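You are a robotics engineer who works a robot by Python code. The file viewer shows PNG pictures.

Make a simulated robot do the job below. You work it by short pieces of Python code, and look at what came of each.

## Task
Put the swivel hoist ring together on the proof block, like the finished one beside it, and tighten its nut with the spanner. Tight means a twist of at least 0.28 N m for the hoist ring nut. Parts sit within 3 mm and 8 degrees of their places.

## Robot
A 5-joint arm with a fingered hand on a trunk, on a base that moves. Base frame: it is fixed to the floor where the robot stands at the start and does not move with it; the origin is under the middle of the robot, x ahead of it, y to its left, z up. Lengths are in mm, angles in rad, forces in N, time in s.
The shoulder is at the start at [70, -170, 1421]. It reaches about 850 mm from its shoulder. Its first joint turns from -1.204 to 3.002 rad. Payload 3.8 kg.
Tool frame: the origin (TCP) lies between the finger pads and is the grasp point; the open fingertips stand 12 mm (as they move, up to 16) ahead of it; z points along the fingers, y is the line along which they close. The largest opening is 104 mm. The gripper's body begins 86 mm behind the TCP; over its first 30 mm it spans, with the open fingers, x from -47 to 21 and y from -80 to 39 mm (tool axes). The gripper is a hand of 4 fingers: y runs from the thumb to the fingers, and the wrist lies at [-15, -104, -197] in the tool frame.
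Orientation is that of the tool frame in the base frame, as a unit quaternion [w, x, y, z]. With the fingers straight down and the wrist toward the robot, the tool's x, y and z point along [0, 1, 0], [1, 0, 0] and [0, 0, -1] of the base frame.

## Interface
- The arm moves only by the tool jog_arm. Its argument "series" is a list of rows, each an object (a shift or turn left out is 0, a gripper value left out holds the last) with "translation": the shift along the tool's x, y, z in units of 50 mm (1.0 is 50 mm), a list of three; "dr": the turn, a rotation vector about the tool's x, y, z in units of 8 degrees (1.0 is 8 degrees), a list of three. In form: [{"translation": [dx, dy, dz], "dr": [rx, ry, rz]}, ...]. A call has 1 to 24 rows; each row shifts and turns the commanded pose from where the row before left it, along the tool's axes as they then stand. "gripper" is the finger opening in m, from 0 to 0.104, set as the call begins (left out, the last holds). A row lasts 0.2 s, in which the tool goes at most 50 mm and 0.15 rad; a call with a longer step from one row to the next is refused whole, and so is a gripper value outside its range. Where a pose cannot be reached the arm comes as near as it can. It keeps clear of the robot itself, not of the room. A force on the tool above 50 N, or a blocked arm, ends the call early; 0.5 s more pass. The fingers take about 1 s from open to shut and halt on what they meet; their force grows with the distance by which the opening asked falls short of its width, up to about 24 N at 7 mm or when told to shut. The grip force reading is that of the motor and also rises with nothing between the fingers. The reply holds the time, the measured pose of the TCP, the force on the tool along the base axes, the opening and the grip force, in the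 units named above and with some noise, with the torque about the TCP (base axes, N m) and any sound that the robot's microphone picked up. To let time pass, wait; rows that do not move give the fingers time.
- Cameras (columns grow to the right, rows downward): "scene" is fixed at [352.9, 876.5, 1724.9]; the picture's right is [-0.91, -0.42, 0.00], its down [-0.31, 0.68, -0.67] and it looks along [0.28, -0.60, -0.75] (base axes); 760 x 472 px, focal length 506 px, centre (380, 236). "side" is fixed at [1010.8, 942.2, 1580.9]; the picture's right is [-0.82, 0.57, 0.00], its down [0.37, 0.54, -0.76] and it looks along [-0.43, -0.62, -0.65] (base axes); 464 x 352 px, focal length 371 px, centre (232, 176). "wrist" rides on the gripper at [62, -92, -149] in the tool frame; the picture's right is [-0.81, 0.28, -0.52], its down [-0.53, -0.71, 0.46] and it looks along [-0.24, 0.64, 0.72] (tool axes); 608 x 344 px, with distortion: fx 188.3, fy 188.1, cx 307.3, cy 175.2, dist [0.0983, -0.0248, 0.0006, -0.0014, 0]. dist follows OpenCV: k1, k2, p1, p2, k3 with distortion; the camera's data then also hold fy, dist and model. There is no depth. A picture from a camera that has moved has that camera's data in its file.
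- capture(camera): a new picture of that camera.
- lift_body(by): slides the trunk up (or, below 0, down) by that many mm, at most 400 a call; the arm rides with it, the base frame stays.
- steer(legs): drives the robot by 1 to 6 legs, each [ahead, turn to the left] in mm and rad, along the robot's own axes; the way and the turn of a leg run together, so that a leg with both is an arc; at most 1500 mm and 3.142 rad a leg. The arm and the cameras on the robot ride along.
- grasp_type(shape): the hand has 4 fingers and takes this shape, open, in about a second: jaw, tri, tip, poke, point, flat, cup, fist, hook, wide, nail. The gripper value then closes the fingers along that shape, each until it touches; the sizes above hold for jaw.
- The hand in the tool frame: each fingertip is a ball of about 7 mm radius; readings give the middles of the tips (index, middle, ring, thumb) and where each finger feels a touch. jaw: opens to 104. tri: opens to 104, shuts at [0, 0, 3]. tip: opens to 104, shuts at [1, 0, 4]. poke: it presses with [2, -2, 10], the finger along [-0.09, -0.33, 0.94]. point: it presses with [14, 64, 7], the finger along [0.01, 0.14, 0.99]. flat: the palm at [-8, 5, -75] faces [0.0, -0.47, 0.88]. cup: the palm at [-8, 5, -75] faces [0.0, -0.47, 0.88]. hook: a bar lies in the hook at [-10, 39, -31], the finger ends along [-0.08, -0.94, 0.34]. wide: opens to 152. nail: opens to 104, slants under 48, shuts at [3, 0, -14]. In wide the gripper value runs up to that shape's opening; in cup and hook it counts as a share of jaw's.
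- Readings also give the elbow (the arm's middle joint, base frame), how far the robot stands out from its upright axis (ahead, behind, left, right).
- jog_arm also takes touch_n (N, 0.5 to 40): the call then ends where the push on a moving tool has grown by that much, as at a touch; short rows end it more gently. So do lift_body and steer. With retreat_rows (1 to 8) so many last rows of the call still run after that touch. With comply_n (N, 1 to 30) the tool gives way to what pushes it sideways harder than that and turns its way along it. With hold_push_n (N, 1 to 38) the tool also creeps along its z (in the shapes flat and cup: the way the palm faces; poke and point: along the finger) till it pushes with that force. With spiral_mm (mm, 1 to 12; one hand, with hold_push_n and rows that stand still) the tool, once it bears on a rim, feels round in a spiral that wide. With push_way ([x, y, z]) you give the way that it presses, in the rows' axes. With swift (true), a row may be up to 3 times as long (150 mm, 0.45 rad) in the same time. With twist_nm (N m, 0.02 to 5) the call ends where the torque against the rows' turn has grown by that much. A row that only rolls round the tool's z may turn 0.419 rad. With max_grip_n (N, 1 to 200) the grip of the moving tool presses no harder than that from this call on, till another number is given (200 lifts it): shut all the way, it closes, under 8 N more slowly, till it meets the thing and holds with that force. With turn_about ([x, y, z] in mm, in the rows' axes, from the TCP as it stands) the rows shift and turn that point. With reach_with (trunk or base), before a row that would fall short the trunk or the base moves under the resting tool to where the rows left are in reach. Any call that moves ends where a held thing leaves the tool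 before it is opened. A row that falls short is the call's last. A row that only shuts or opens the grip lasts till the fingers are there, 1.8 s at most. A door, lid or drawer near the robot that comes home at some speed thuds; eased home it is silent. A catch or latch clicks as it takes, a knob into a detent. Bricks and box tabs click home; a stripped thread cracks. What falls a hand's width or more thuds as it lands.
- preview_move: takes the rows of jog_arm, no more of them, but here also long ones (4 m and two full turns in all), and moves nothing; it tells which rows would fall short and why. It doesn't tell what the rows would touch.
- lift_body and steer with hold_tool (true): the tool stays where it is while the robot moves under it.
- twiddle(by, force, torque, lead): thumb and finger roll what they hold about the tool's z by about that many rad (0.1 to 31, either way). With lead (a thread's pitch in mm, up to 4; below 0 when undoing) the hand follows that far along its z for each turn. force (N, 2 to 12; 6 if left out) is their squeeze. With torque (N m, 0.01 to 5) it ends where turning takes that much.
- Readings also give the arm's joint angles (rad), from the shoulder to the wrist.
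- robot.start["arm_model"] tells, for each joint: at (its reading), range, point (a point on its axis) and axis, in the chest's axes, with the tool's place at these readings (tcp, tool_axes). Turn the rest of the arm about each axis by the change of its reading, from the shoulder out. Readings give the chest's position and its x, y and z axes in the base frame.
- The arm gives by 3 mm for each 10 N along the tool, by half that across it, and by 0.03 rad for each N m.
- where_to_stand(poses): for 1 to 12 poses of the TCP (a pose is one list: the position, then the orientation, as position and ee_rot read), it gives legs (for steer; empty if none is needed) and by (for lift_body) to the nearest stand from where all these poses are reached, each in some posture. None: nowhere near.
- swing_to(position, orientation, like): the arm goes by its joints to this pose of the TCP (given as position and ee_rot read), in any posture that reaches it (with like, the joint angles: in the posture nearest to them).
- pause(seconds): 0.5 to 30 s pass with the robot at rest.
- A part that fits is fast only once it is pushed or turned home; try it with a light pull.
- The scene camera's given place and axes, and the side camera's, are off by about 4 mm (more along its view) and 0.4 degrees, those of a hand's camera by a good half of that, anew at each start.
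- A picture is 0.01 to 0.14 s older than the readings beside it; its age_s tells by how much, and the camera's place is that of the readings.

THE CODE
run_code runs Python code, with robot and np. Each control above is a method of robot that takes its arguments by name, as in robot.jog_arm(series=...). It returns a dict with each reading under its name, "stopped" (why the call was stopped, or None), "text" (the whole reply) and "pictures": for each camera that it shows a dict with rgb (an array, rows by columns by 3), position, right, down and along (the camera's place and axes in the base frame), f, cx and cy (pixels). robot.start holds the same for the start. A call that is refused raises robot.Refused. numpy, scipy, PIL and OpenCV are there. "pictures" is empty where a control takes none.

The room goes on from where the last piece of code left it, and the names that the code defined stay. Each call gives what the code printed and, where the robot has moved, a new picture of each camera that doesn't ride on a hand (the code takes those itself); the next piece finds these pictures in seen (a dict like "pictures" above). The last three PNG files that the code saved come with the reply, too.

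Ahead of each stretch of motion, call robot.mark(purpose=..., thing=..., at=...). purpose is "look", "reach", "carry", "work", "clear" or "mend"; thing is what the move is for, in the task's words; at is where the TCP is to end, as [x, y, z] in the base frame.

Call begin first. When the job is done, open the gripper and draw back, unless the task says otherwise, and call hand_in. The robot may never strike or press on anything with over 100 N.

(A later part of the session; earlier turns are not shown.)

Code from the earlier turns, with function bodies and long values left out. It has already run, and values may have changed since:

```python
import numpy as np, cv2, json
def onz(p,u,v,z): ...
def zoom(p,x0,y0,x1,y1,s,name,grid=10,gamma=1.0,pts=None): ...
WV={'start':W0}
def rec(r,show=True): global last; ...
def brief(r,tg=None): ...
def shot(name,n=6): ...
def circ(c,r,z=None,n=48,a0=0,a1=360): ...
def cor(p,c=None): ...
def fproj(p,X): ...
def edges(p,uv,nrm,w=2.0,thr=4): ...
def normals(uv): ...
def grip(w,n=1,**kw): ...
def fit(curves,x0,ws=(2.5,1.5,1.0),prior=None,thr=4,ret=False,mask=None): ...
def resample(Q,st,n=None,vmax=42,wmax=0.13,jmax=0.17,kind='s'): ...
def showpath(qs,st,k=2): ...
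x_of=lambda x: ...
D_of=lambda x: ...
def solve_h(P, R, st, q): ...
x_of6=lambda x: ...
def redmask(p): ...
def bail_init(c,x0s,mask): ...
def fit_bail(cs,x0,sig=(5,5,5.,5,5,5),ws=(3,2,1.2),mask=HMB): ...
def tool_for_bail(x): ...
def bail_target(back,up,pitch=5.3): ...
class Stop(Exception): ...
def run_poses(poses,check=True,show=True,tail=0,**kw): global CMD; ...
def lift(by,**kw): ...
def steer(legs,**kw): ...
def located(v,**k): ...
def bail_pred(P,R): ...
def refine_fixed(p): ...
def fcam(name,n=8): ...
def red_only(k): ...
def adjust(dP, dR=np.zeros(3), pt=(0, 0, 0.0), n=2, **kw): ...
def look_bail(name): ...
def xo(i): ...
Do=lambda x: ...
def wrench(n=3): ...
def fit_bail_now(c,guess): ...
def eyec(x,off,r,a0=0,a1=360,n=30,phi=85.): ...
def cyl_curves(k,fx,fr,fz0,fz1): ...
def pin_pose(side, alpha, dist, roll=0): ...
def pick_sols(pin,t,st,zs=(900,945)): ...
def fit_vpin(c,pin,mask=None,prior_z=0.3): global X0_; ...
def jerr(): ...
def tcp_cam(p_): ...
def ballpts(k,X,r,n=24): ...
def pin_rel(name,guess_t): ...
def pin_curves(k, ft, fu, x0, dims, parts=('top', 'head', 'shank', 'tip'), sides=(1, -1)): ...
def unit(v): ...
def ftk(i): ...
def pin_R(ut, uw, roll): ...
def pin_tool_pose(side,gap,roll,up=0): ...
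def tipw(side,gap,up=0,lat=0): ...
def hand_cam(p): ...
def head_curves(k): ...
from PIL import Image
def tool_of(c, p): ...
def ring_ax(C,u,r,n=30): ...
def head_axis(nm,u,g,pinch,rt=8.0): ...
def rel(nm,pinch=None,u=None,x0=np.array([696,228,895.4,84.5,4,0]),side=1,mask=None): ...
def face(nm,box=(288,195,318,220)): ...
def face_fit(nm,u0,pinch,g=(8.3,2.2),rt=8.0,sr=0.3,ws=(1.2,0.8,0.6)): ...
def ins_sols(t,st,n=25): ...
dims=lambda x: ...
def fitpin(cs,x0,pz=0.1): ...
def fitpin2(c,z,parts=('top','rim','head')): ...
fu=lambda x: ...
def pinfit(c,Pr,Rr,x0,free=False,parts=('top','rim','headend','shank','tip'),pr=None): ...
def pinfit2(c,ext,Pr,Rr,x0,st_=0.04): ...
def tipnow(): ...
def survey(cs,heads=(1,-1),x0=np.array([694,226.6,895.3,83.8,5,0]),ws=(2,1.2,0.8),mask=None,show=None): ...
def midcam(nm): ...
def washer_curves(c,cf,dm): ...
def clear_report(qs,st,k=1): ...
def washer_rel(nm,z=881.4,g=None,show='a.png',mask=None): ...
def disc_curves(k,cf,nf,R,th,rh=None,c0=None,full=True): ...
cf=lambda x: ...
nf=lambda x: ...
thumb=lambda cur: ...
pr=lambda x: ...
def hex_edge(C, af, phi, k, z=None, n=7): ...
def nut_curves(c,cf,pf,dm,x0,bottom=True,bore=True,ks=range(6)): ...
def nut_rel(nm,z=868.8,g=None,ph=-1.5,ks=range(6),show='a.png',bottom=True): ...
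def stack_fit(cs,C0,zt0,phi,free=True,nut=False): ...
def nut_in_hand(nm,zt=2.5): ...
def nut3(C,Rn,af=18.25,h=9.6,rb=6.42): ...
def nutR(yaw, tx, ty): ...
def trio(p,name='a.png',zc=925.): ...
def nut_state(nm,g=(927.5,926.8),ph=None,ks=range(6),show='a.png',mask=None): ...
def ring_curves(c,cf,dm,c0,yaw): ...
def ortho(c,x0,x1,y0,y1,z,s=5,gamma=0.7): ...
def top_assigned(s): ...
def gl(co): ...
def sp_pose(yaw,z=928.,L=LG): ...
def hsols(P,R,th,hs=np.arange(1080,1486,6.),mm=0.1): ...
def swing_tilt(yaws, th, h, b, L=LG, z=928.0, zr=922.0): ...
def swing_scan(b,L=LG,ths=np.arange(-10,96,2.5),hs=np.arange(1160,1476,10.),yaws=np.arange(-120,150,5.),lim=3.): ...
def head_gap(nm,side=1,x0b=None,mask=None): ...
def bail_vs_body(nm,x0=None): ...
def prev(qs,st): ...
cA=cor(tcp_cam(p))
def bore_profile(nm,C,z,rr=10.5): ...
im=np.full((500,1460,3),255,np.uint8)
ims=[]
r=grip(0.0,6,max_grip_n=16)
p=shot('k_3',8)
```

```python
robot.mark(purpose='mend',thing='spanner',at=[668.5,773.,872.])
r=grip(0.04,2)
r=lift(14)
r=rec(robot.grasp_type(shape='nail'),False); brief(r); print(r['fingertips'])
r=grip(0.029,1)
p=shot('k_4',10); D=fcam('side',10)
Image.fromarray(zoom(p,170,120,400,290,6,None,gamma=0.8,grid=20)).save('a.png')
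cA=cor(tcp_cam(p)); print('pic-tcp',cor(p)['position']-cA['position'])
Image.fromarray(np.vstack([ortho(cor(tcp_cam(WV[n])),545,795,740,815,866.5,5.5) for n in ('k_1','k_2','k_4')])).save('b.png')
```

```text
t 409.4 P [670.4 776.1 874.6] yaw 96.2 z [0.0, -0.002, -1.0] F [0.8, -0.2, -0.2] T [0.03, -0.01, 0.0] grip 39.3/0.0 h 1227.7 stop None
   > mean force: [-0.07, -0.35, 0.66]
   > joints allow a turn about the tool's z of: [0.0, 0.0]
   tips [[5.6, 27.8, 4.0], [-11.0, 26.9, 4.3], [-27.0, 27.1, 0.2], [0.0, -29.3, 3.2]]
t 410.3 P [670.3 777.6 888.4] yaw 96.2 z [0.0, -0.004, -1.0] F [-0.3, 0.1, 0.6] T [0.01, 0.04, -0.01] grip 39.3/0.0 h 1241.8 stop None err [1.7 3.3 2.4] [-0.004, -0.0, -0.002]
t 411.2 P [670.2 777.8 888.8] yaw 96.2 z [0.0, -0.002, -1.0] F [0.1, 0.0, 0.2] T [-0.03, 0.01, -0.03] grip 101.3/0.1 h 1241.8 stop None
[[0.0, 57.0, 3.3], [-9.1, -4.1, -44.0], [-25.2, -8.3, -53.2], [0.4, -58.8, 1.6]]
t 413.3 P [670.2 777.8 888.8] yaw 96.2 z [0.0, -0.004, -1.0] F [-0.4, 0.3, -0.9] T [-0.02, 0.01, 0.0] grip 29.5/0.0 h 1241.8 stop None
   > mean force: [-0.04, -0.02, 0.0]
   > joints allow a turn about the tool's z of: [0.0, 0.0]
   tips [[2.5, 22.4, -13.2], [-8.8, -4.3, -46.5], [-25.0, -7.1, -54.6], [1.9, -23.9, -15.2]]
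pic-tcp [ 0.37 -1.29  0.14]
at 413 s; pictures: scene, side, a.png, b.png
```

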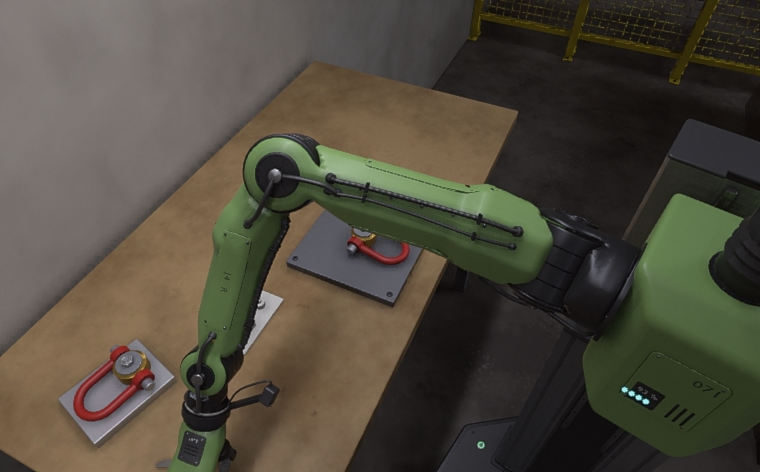

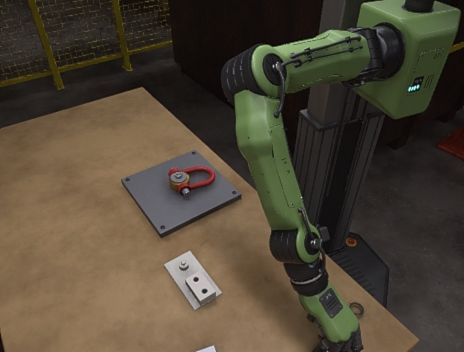

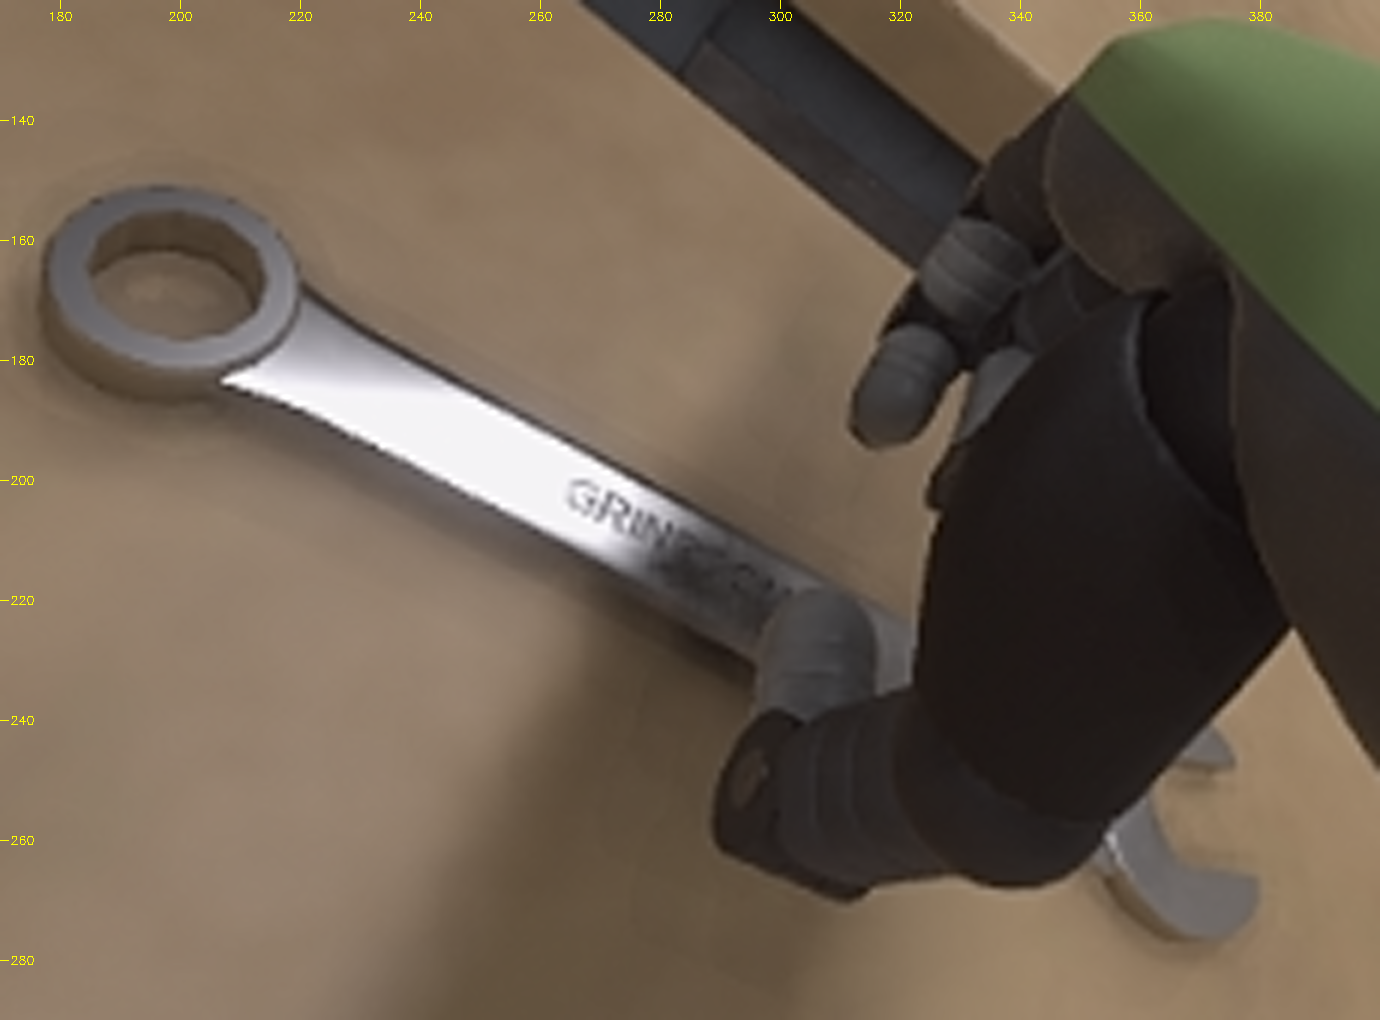

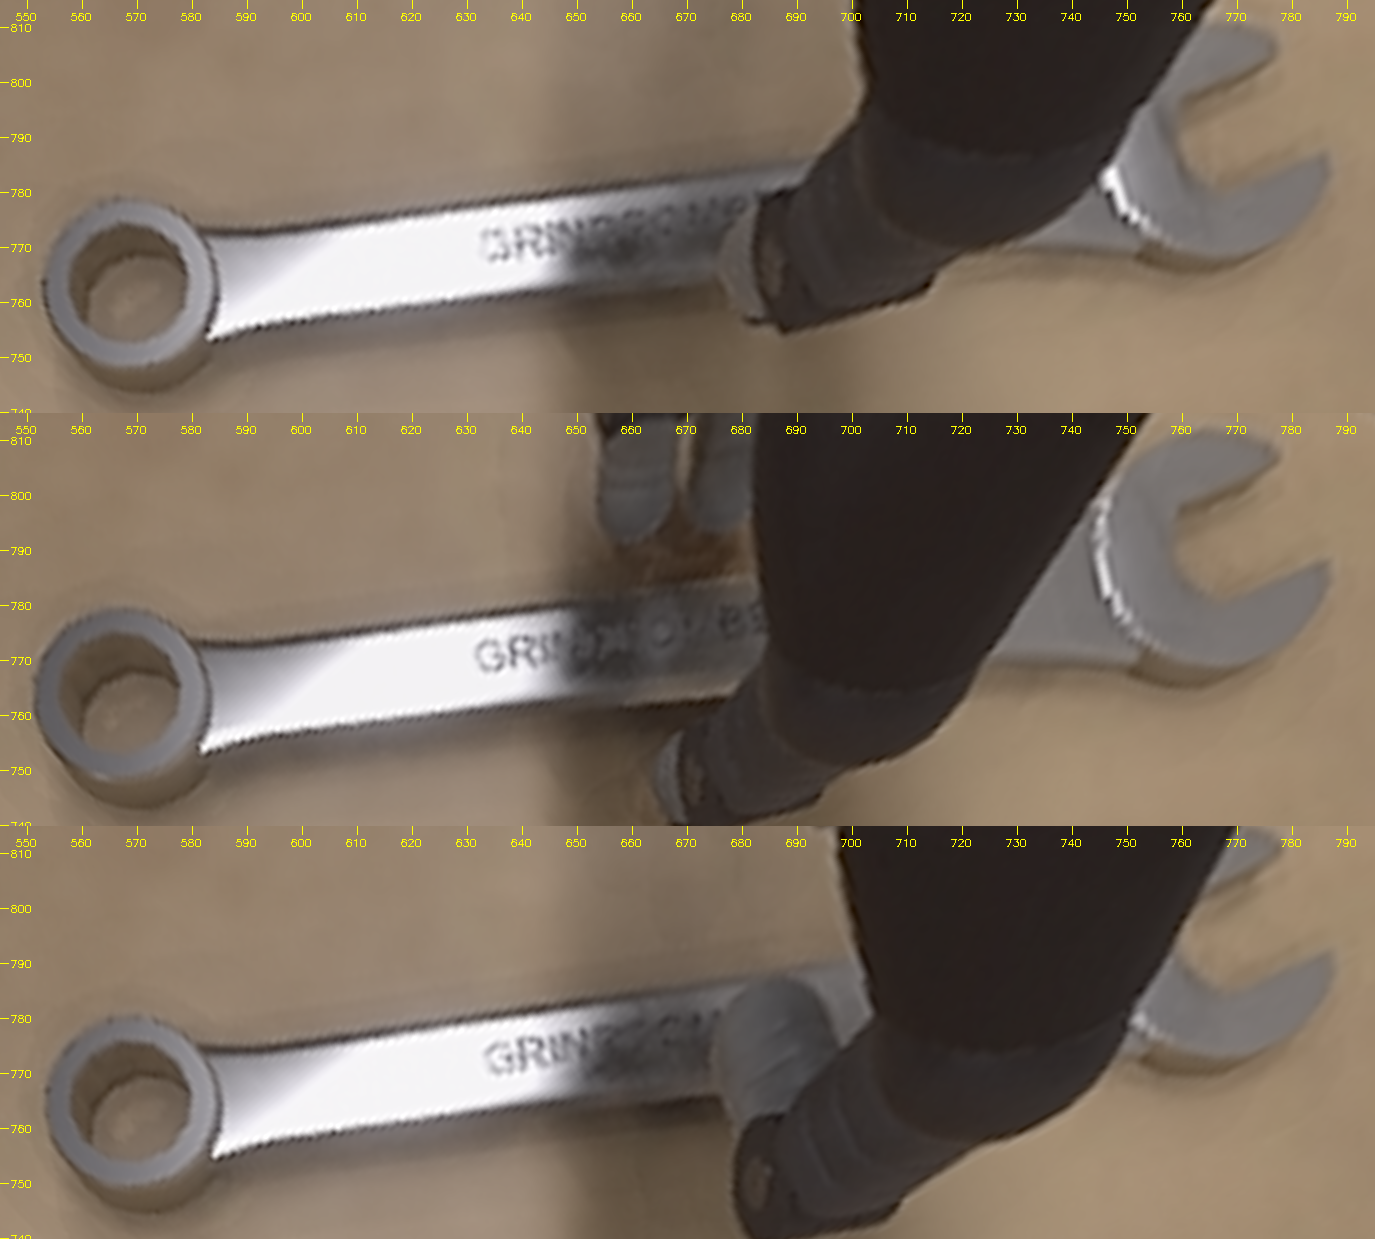

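```python
from PIL import Image
p=shot('k_5',6)
Image.fromarray(np.clip(p['rgb'],0,255).astype(np.uint8)).resize((1216,688),Image.LANCZOS).save('w.png')
S=fcam('scene',4); D=fcam('side',4)
Image.fromarray(np.clip(S['rgb'],0,255).astype(np.uint8)).resize((1520,944),Image.LANCZOS).save('s.png')
Image.fromarray(np.clip(D['rgb'],0,255).astype(np.uint8)).resize((1392,1056),Image.LANCZOS).save('d.png')
print(last['text'])
```

```text
clock: 413.3
position: [670.2, 777.8, 888.8]
ee_rot: [0.0, -0.054, 0.999, -0.002]
force: [-0.4, 0.3, -0.9]
mean force: [-0.04, -0.02, 0.0]
ft_torque: [-0.02, 0.01, 0.0]
grip_width: 29.5
gripper_force: 0.0
shape: nail
fingertips: [[2.5, 22.4, -13.2], [-8.8, -4.3, -46.5], [-25.0, -7.1, -54.6], [1.9, -23.9, -15.2]]
joint angles: [-0.874, 1.967, 0.0, 1.649, 0.0, 0.115, 1.726]
elbow: [652.5, 496.4, 1304.8]
joints allow a turn about the tool's z of: [0.0, 0.0]
trunk travel left (down, up): [-695.0, 245.0]
robot x, y, heading: [145.6, 399.1, 1.378]
stands out: [530.0, 272.0, 309.0, 563.0]
chest position: [143.2, 404.2, 1241.8]
chest axes: [[0.1942, 0.981, 0.0], [-0.981, 0.1942, 0.0003], [0.0003, 0.0, 1.0]]
at 413 s; pictures: w.png, s.png, d.png
```

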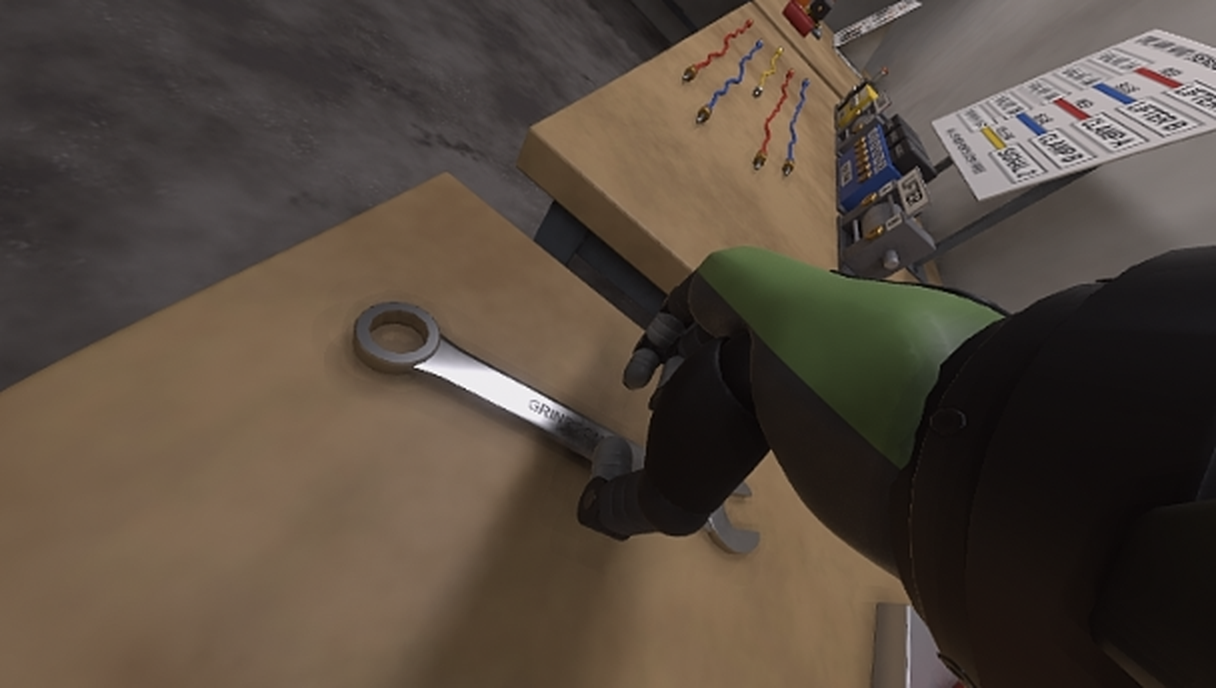

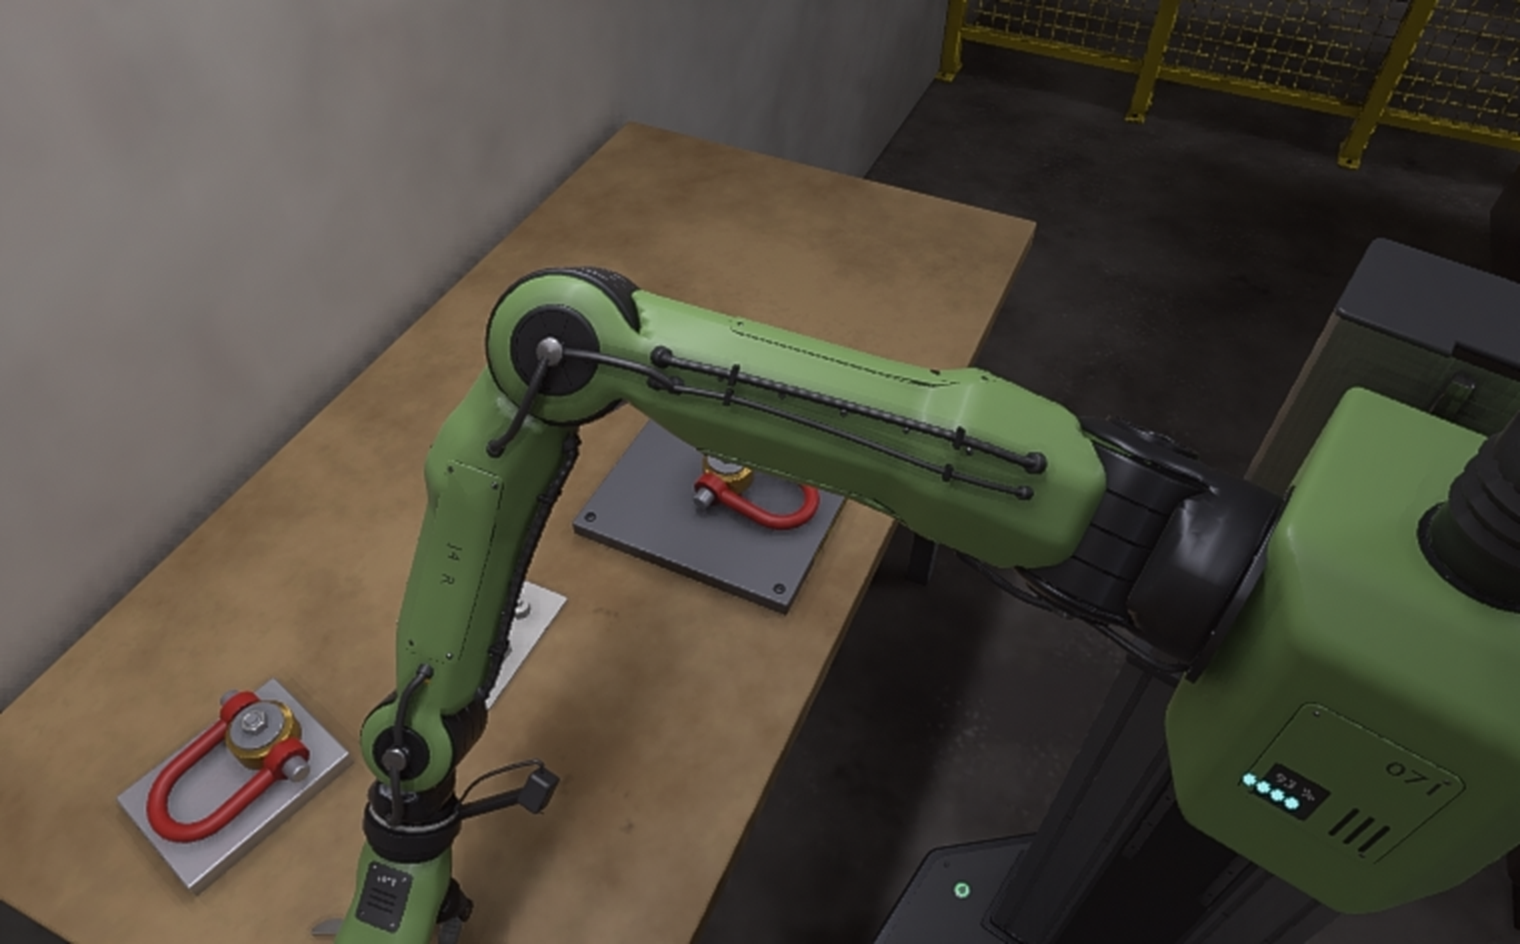

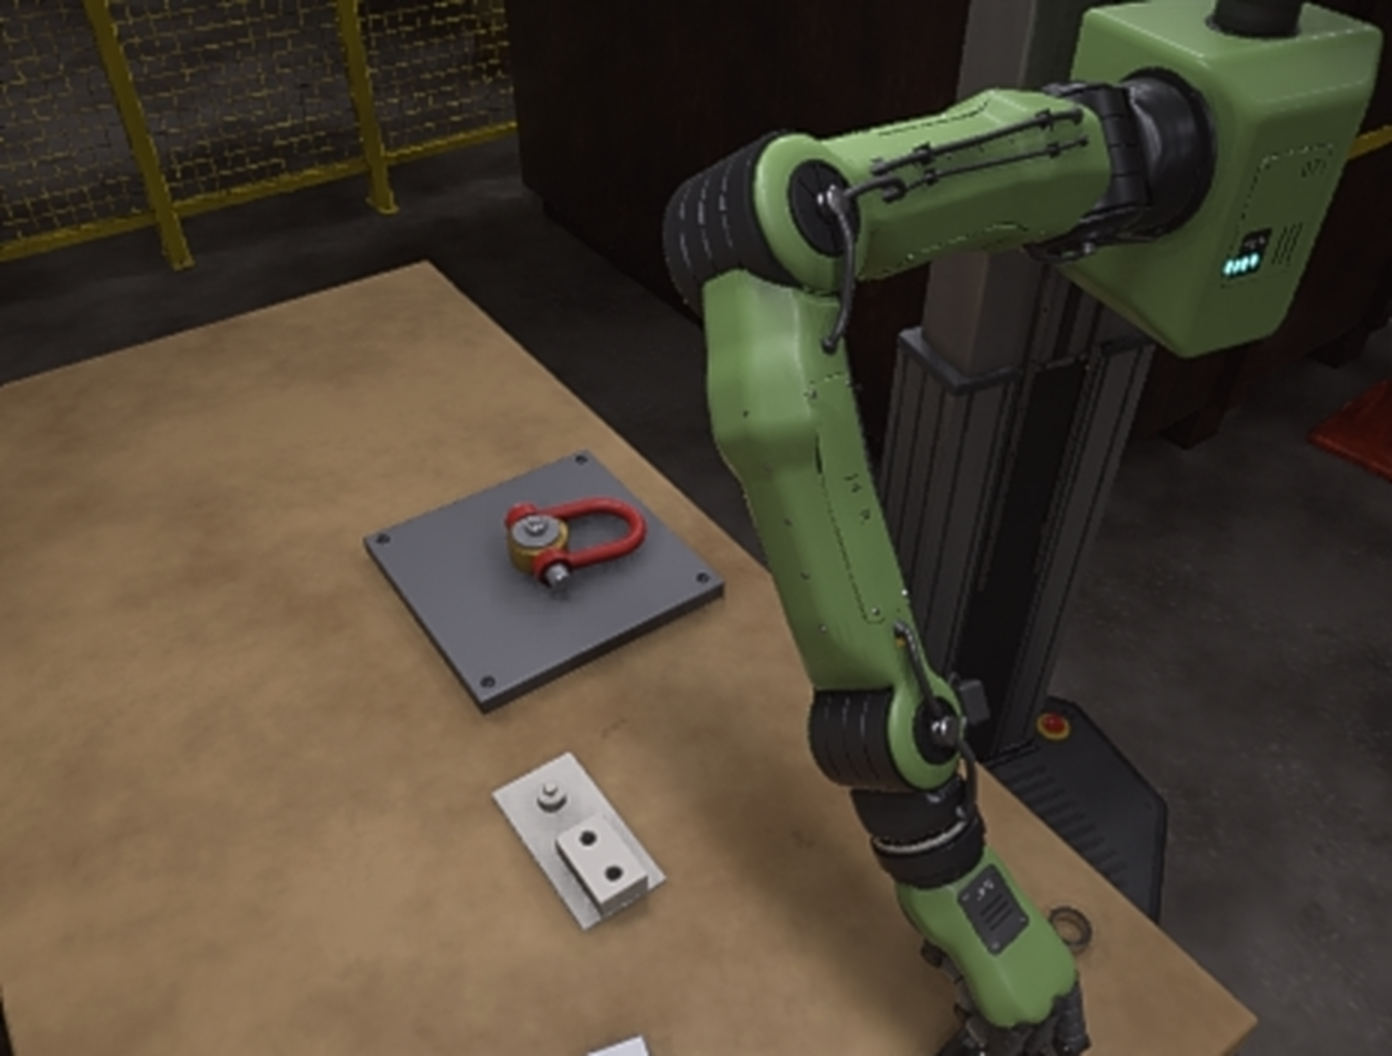

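```python
robot.mark(purpose='reach',thing='spanner',at=[670,777,853])
r=lift(-42,touch_n=3)
print(r['text'])
p=shot('k_6',6)
zoom(p,160,120,440,300,4,'w.png',grid=20,gamma=0.7)
```

```text
t 416.4 P [671.5 779.7 853. ] yaw 96.2 z [0.0, -0.002, -1.0] F [0.4, -0.1, 2.4] T [0.05, 0.02, 0.0] grip 29.8/0.1 h 1205.7 stop the force on the tool changed by as much as was asked; the commanded pose is now the measured one err [0. 0. 0.] [0.0, 0.0, 0.0]
   > touch: [[6.1, 16.3, -6.7], -, -, -]
   > stopped: the force on the tool changed by as much as was asked; the commanded pose is now the measured one
clock: 416.4
position: [671.5, 779.7, 853.0]
ee_rot: [0.0, -0.054, 0.999, -0.001]
force: [0.4, -0.1, 2.4]
ft_torque: [0.05, 0.02, 0.0]
grip_width: 29.8
gripper_force: 0.1
shape: nail
fingertips: [[2.5, 20.9, -14.6], [-8.8, -4.3, -46.5], [-25.0, -7.1, -54.6], [1.9, -23.9, -15.2]]
touch: [[6.1, 16.3, -6.7], -, -, -]
joint angles: [-0.871, 1.969, 0.0, 1.646, 0.0, 0.12, 1.73]
elbow: [653.3, 497.0, 1265.1]
trunk travel left (down, up): [-657.0, 283.0]
robot x, y, heading: [145.6, 399.1, 1.378]
stands out: [532.0, 272.0, 309.0, 563.0]
chest position: [143.9, 403.8, 1205.7]
chest axes: [[0.1942, 0.981, -0.0001], [-0.981, 0.1942, 0.0001], [0.0002, 0.0001, 1.0]]
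stopped: the force on the tool changed by as much as was asked; the commanded pose is now the measured one
at 416 s; pictures: scene, side, w.png
```

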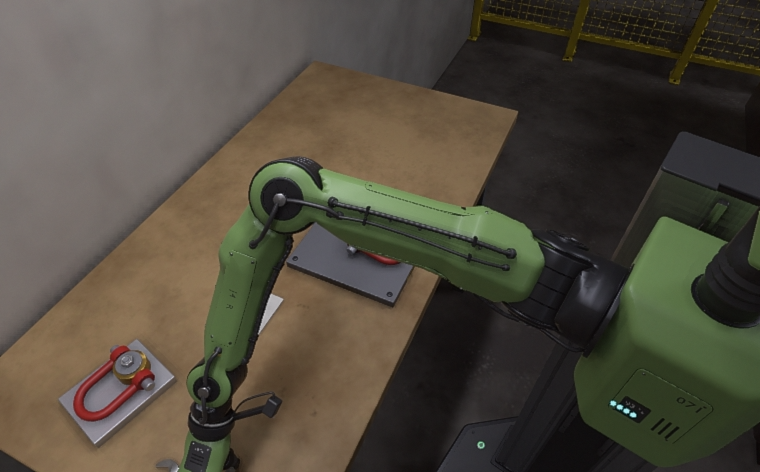

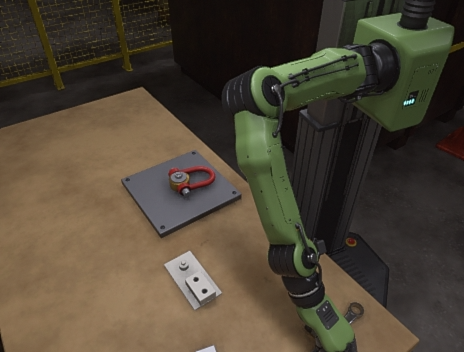

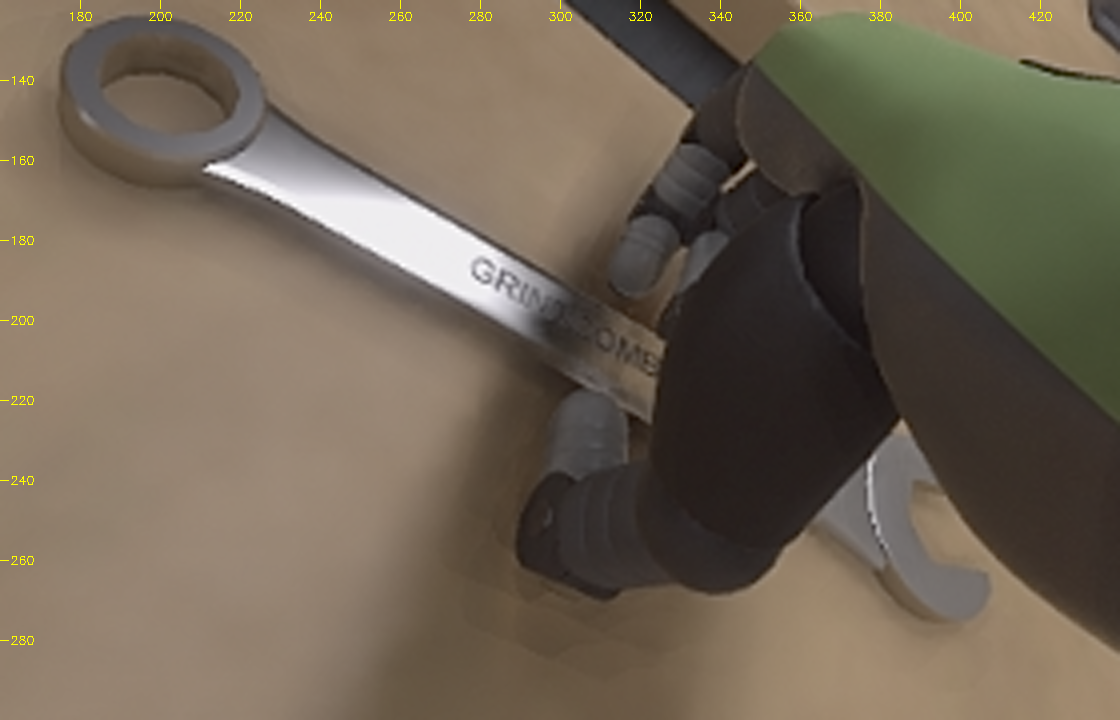

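```python
r=grip(0.0,2,max_grip_n=5,hold_push_n=3)
print(r['text'])
p=shot('k_7',6)
zoom(p,160,120,440,300,4,'w.png',grid=20,gamma=0.7)
```

```text
t 418.3 P [670.8 779.  853.4] yaw 96.2 z [0.0, 0.0, -1.0] F [1.2, -0.3, 3.7] T [0.03, 0.01, -0.03] grip 15.1/4.9 h 1203.3 stop None
   > mean force: [0.98, -0.43, 4.55]
   > touch: [[4.2, 10.2, -10.5], -, -, [2.6, -10.8, -14.3]]
   > joints allow a turn about the tool's z of: [0.0, 0.0]
   tips [[3.2, 12.2, -14.0], [-9.9, -3.0, -56.4], [-24.6, -6.1, -63.4], [2.6, -16.8, -15.2]]
clock: 418.3
position: [670.8, 779.0, 853.4]
ee_rot: [0.0, -0.054, 0.999, 0.0]
force: [1.2, -0.3, 3.7]
mean force: [0.98, -0.43, 4.55]
ft_torque: [0.03, 0.01, -0.03]
grip_width: 15.1
gripper_force: 4.9
shape: nail
fingertips: [[3.2, 12.2, -14.0], [-9.9, -3.0, -56.4], [-24.6, -6.1, -63.4], [2.6, -16.8, -15.2]]
touch: [[4.2, 10.2, -10.5], -, -, [2.6, -10.8, -14.3]]
joint angles: [-0.871, 1.969, 0.0, 1.646, 0.0, 0.119, 1.73]
elbow: [653.3, 497.0, 1265.1]
joints allow a turn about the tool's z of: [0.0, 0.0]
trunk travel left (down, up): [-657.0, 283.0]
robot x, y, heading: [145.6, 399.1, 1.378]
stands out: [525.0, 272.0, 309.0, 563.0]
chest position: [143.3, 403.6, 1203.3]
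chest axes: [[0.1944, 0.9809, 0.0004], [-0.9809, 0.1944, 0.0], [-0.0001, -0.0004, 1.0]]
at 418 s; pictures: scene, side, w.png
```

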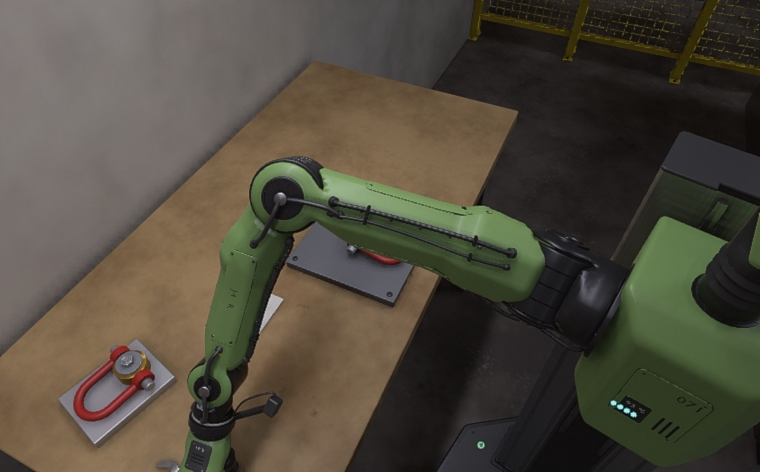

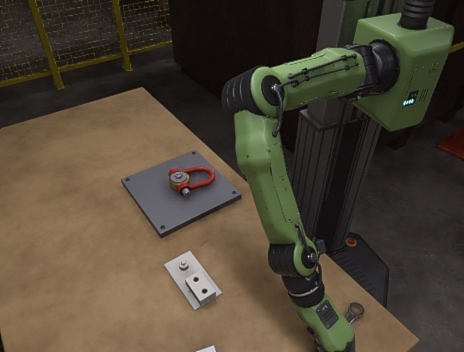

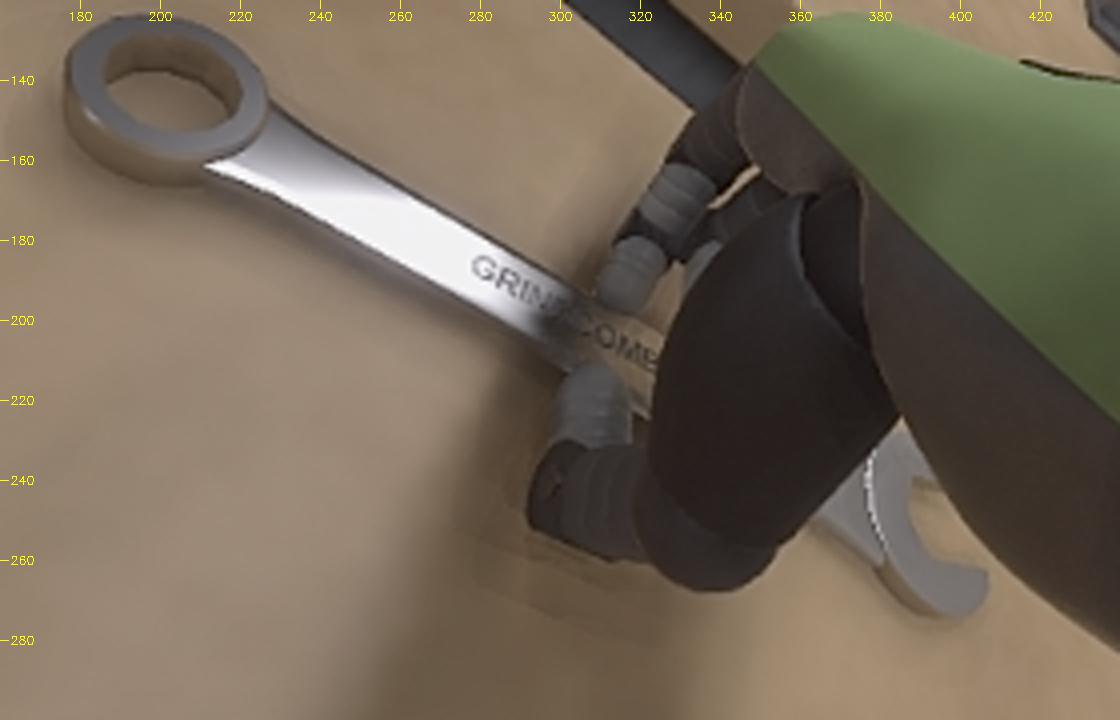

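```python
r=grip(0.0,2,max_grip_n=12)
print(r['text'])
p=shot('k_8',4)
zoom(p,160,120,440,300,4,'w.png',grid=20,gamma=0.7)
```

```text
t 419.1 P [670.6 778.9 853.3] yaw 96.2 z [0.0, -0.002, -1.0] F [1.2, -1.0, 4.1] T [0.0, 0.0, 0.05] grip 13.7/12.4 h 1203.3 stop None
   > mean force: [0.56, -1.11, 3.65]
   > touch: [[2.5, 9.2, -13.4], -, -, [2.9, -11.6, -13.7]]
   > joints allow a turn about the tool's z of: [0.0, 0.0]
   tips [[3.2, 12.2, -14.0], [-8.8, -2.4, -57.5], [-24.6, -4.2, -64.6], [3.7, -15.5, -15.3]]
clock: 419.1
position: [670.6, 778.9, 853.3]
ee_rot: [0.0, -0.054, 0.999, -0.001]
force: [1.2, -1.0, 4.1]
mean force: [0.56, -1.11, 3.65]
ft_torque: [0.0, 0.0, 0.05]
grip_width: 13.7
gripper_force: 12.4
shape: nail
fingertips: [[3.2, 12.2, -14.0], [-8.8, -2.4, -57.5], [-24.6, -4.2, -64.6], [3.7, -15.5, -15.3]]
touch: [[2.5, 9.2, -13.4], -, -, [2.9, -11.6, -13.7]]
joint angles: [-0.873, 1.969, 0.0, 1.646, 0.0, 0.119, 1.73]
elbow: [653.3, 497.0, 1265.1]
joints allow a turn about the tool's z of: [0.0, 0.0]
trunk travel left (down, up): [-657.0, 283.0]
robot x, y, heading: [145.6, 399.1, 1.378]
stands out: [525.0, 272.0, 309.0, 563.0]
chest position: [143.2, 403.4, 1203.3]
chest axes: [[0.1942, 0.981, 0.0006], [-0.981, 0.1942, 0.0], [-0.0001, -0.0006, 1.0]]
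at 419 s; pictures: scene, side, w.png
```

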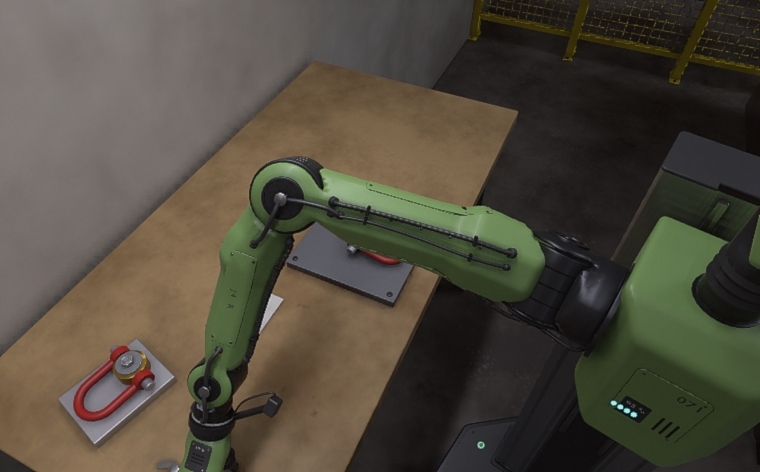

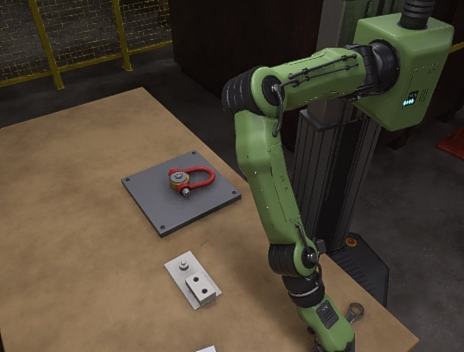

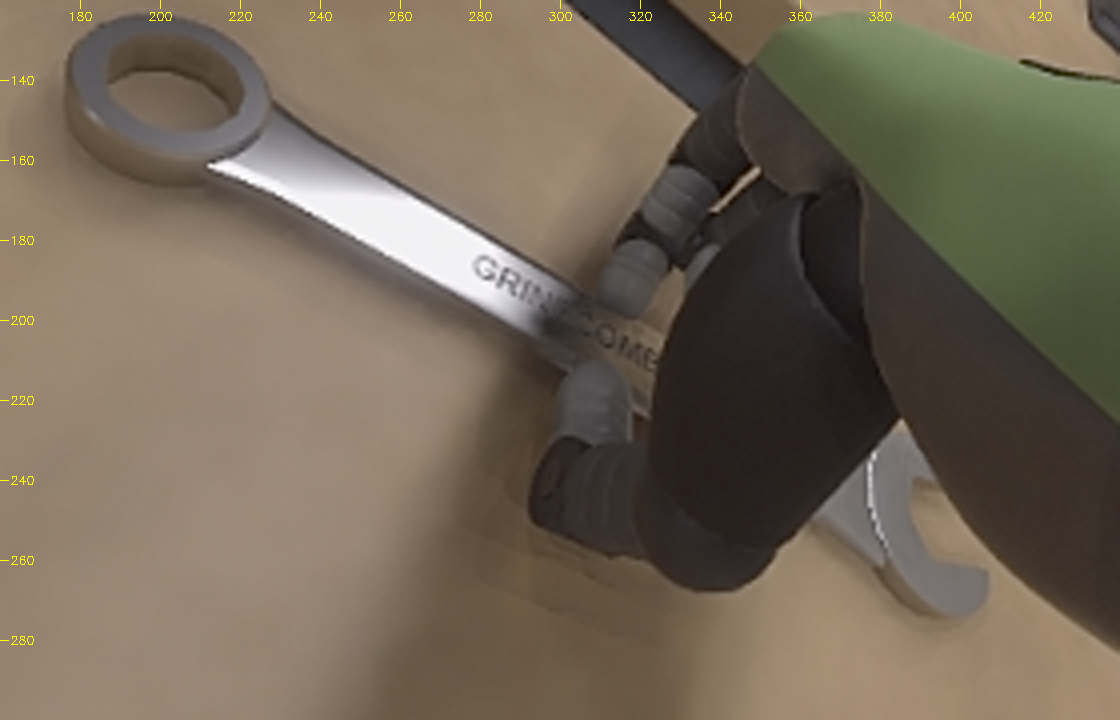

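```python
robot.mark(purpose='carry',thing='spanner',at=[670,779,883])
r=lift(30)
print(r['text'])
p=shot('k_9',6)
zoom(p,160,100,440,300,4,'w.png',grid=20,gamma=0.7)
```

```text
t 420.2 P [671.1 779.1 881.4] yaw 96.2 z [-0.002, -0.002, -1.0] F [0.6, 0.4, -2.2] T [0.0, 0.0, 0.0] grip 12.2/10.0 h 1233.5 stop None err [-0.4 -0.6 -1.6] [-0.0, 0.002, -0.0]
   > touch: [[3.1, 7.4, -13.1], -, -, [2.8, -11.6, -8.2]]
clock: 420.2
position: [671.1, 779.1, 881.4]
ee_rot: [-0.001, -0.054, 0.999, -0.001]
force: [0.6, 0.4, -2.2]
ft_torque: [0.0, 0.0, 0.0]
grip_width: 12.2
gripper_force: 10.0
shape: nail
fingertips: [[3.8, 11.9, -14.0], [-8.8, -2.4, -57.5], [-24.6, -4.2, -64.6], [2.7, -15.7, -13.7]]
touch: [[3.1, 7.4, -13.1], -, -, [2.8, -11.6, -8.2]]
joint angles: [-0.873, 1.967, 0.0, 1.646, 0.0, 0.12, 1.726]
elbow: [654.6, 494.3, 1293.5]
trunk travel left (down, up): [-687.0, 253.0]
robot x, y, heading: [145.6, 399.1, 1.378]
stands out: [524.0, 272.0, 309.0, 564.0]
chest position: [144.3, 403.1, 1233.5]
chest axes: [[0.1941, 0.981, -0.0005], [-0.981, 0.1941, 0.0009], [0.0009, 0.0003, 1.0]]
at 420 s; pictures: scene, side, w.png
```

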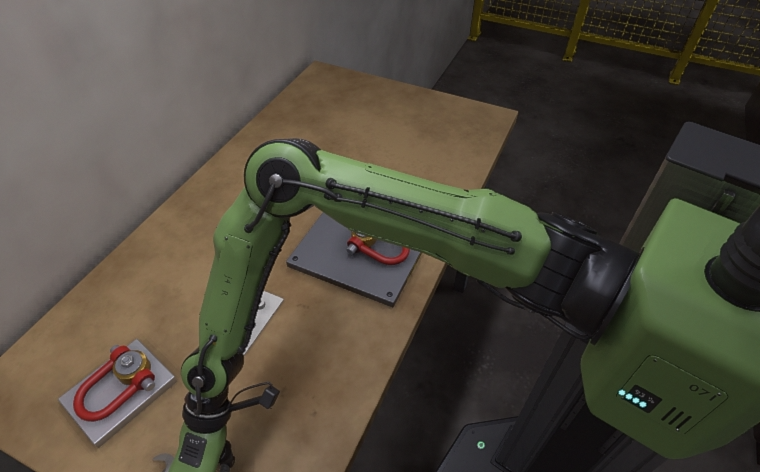

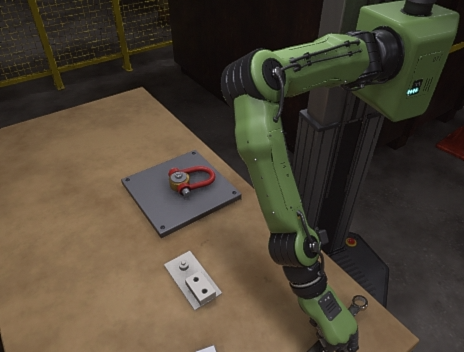

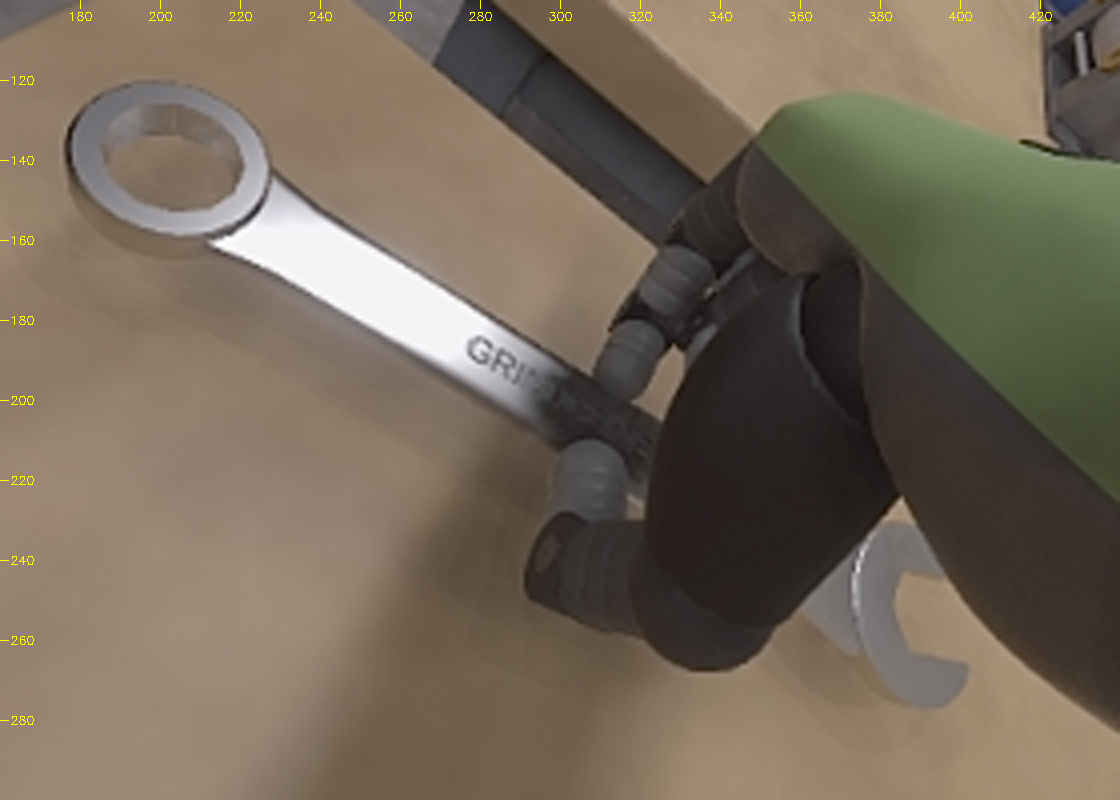

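```python
a=zoom(WV['k_8'],165,110,245,180,8,None,grid=10,gamma=0.8); b=zoom(WV['k_9'],165,110,245,180,8,None,grid=10,gamma=0.8)
Image.fromarray(np.hstack([a,b])).save('w.png')
a=zoom(WV['k_8'],350,220,420,290,9,None,grid=10,gamma=0.7); b=zoom(WV['k_9'],350,220,420,290,9,None,grid=10,gamma=0.7)
Image.fromarray(np.hstack([a,b])).save('w2.png')
a=zoom(WV['k_8'],280,170,350,240,9,None,grid=10,gamma=0.6); b=zoom(WV['k_9'],280,170,350,240,9,None,grid=10,gamma=0.6)
Image.fromarray(np.hstack([a,b])).save('w3.png')
```

```text
at 420 s; pictures: w.png, w2.png, w3.png
```

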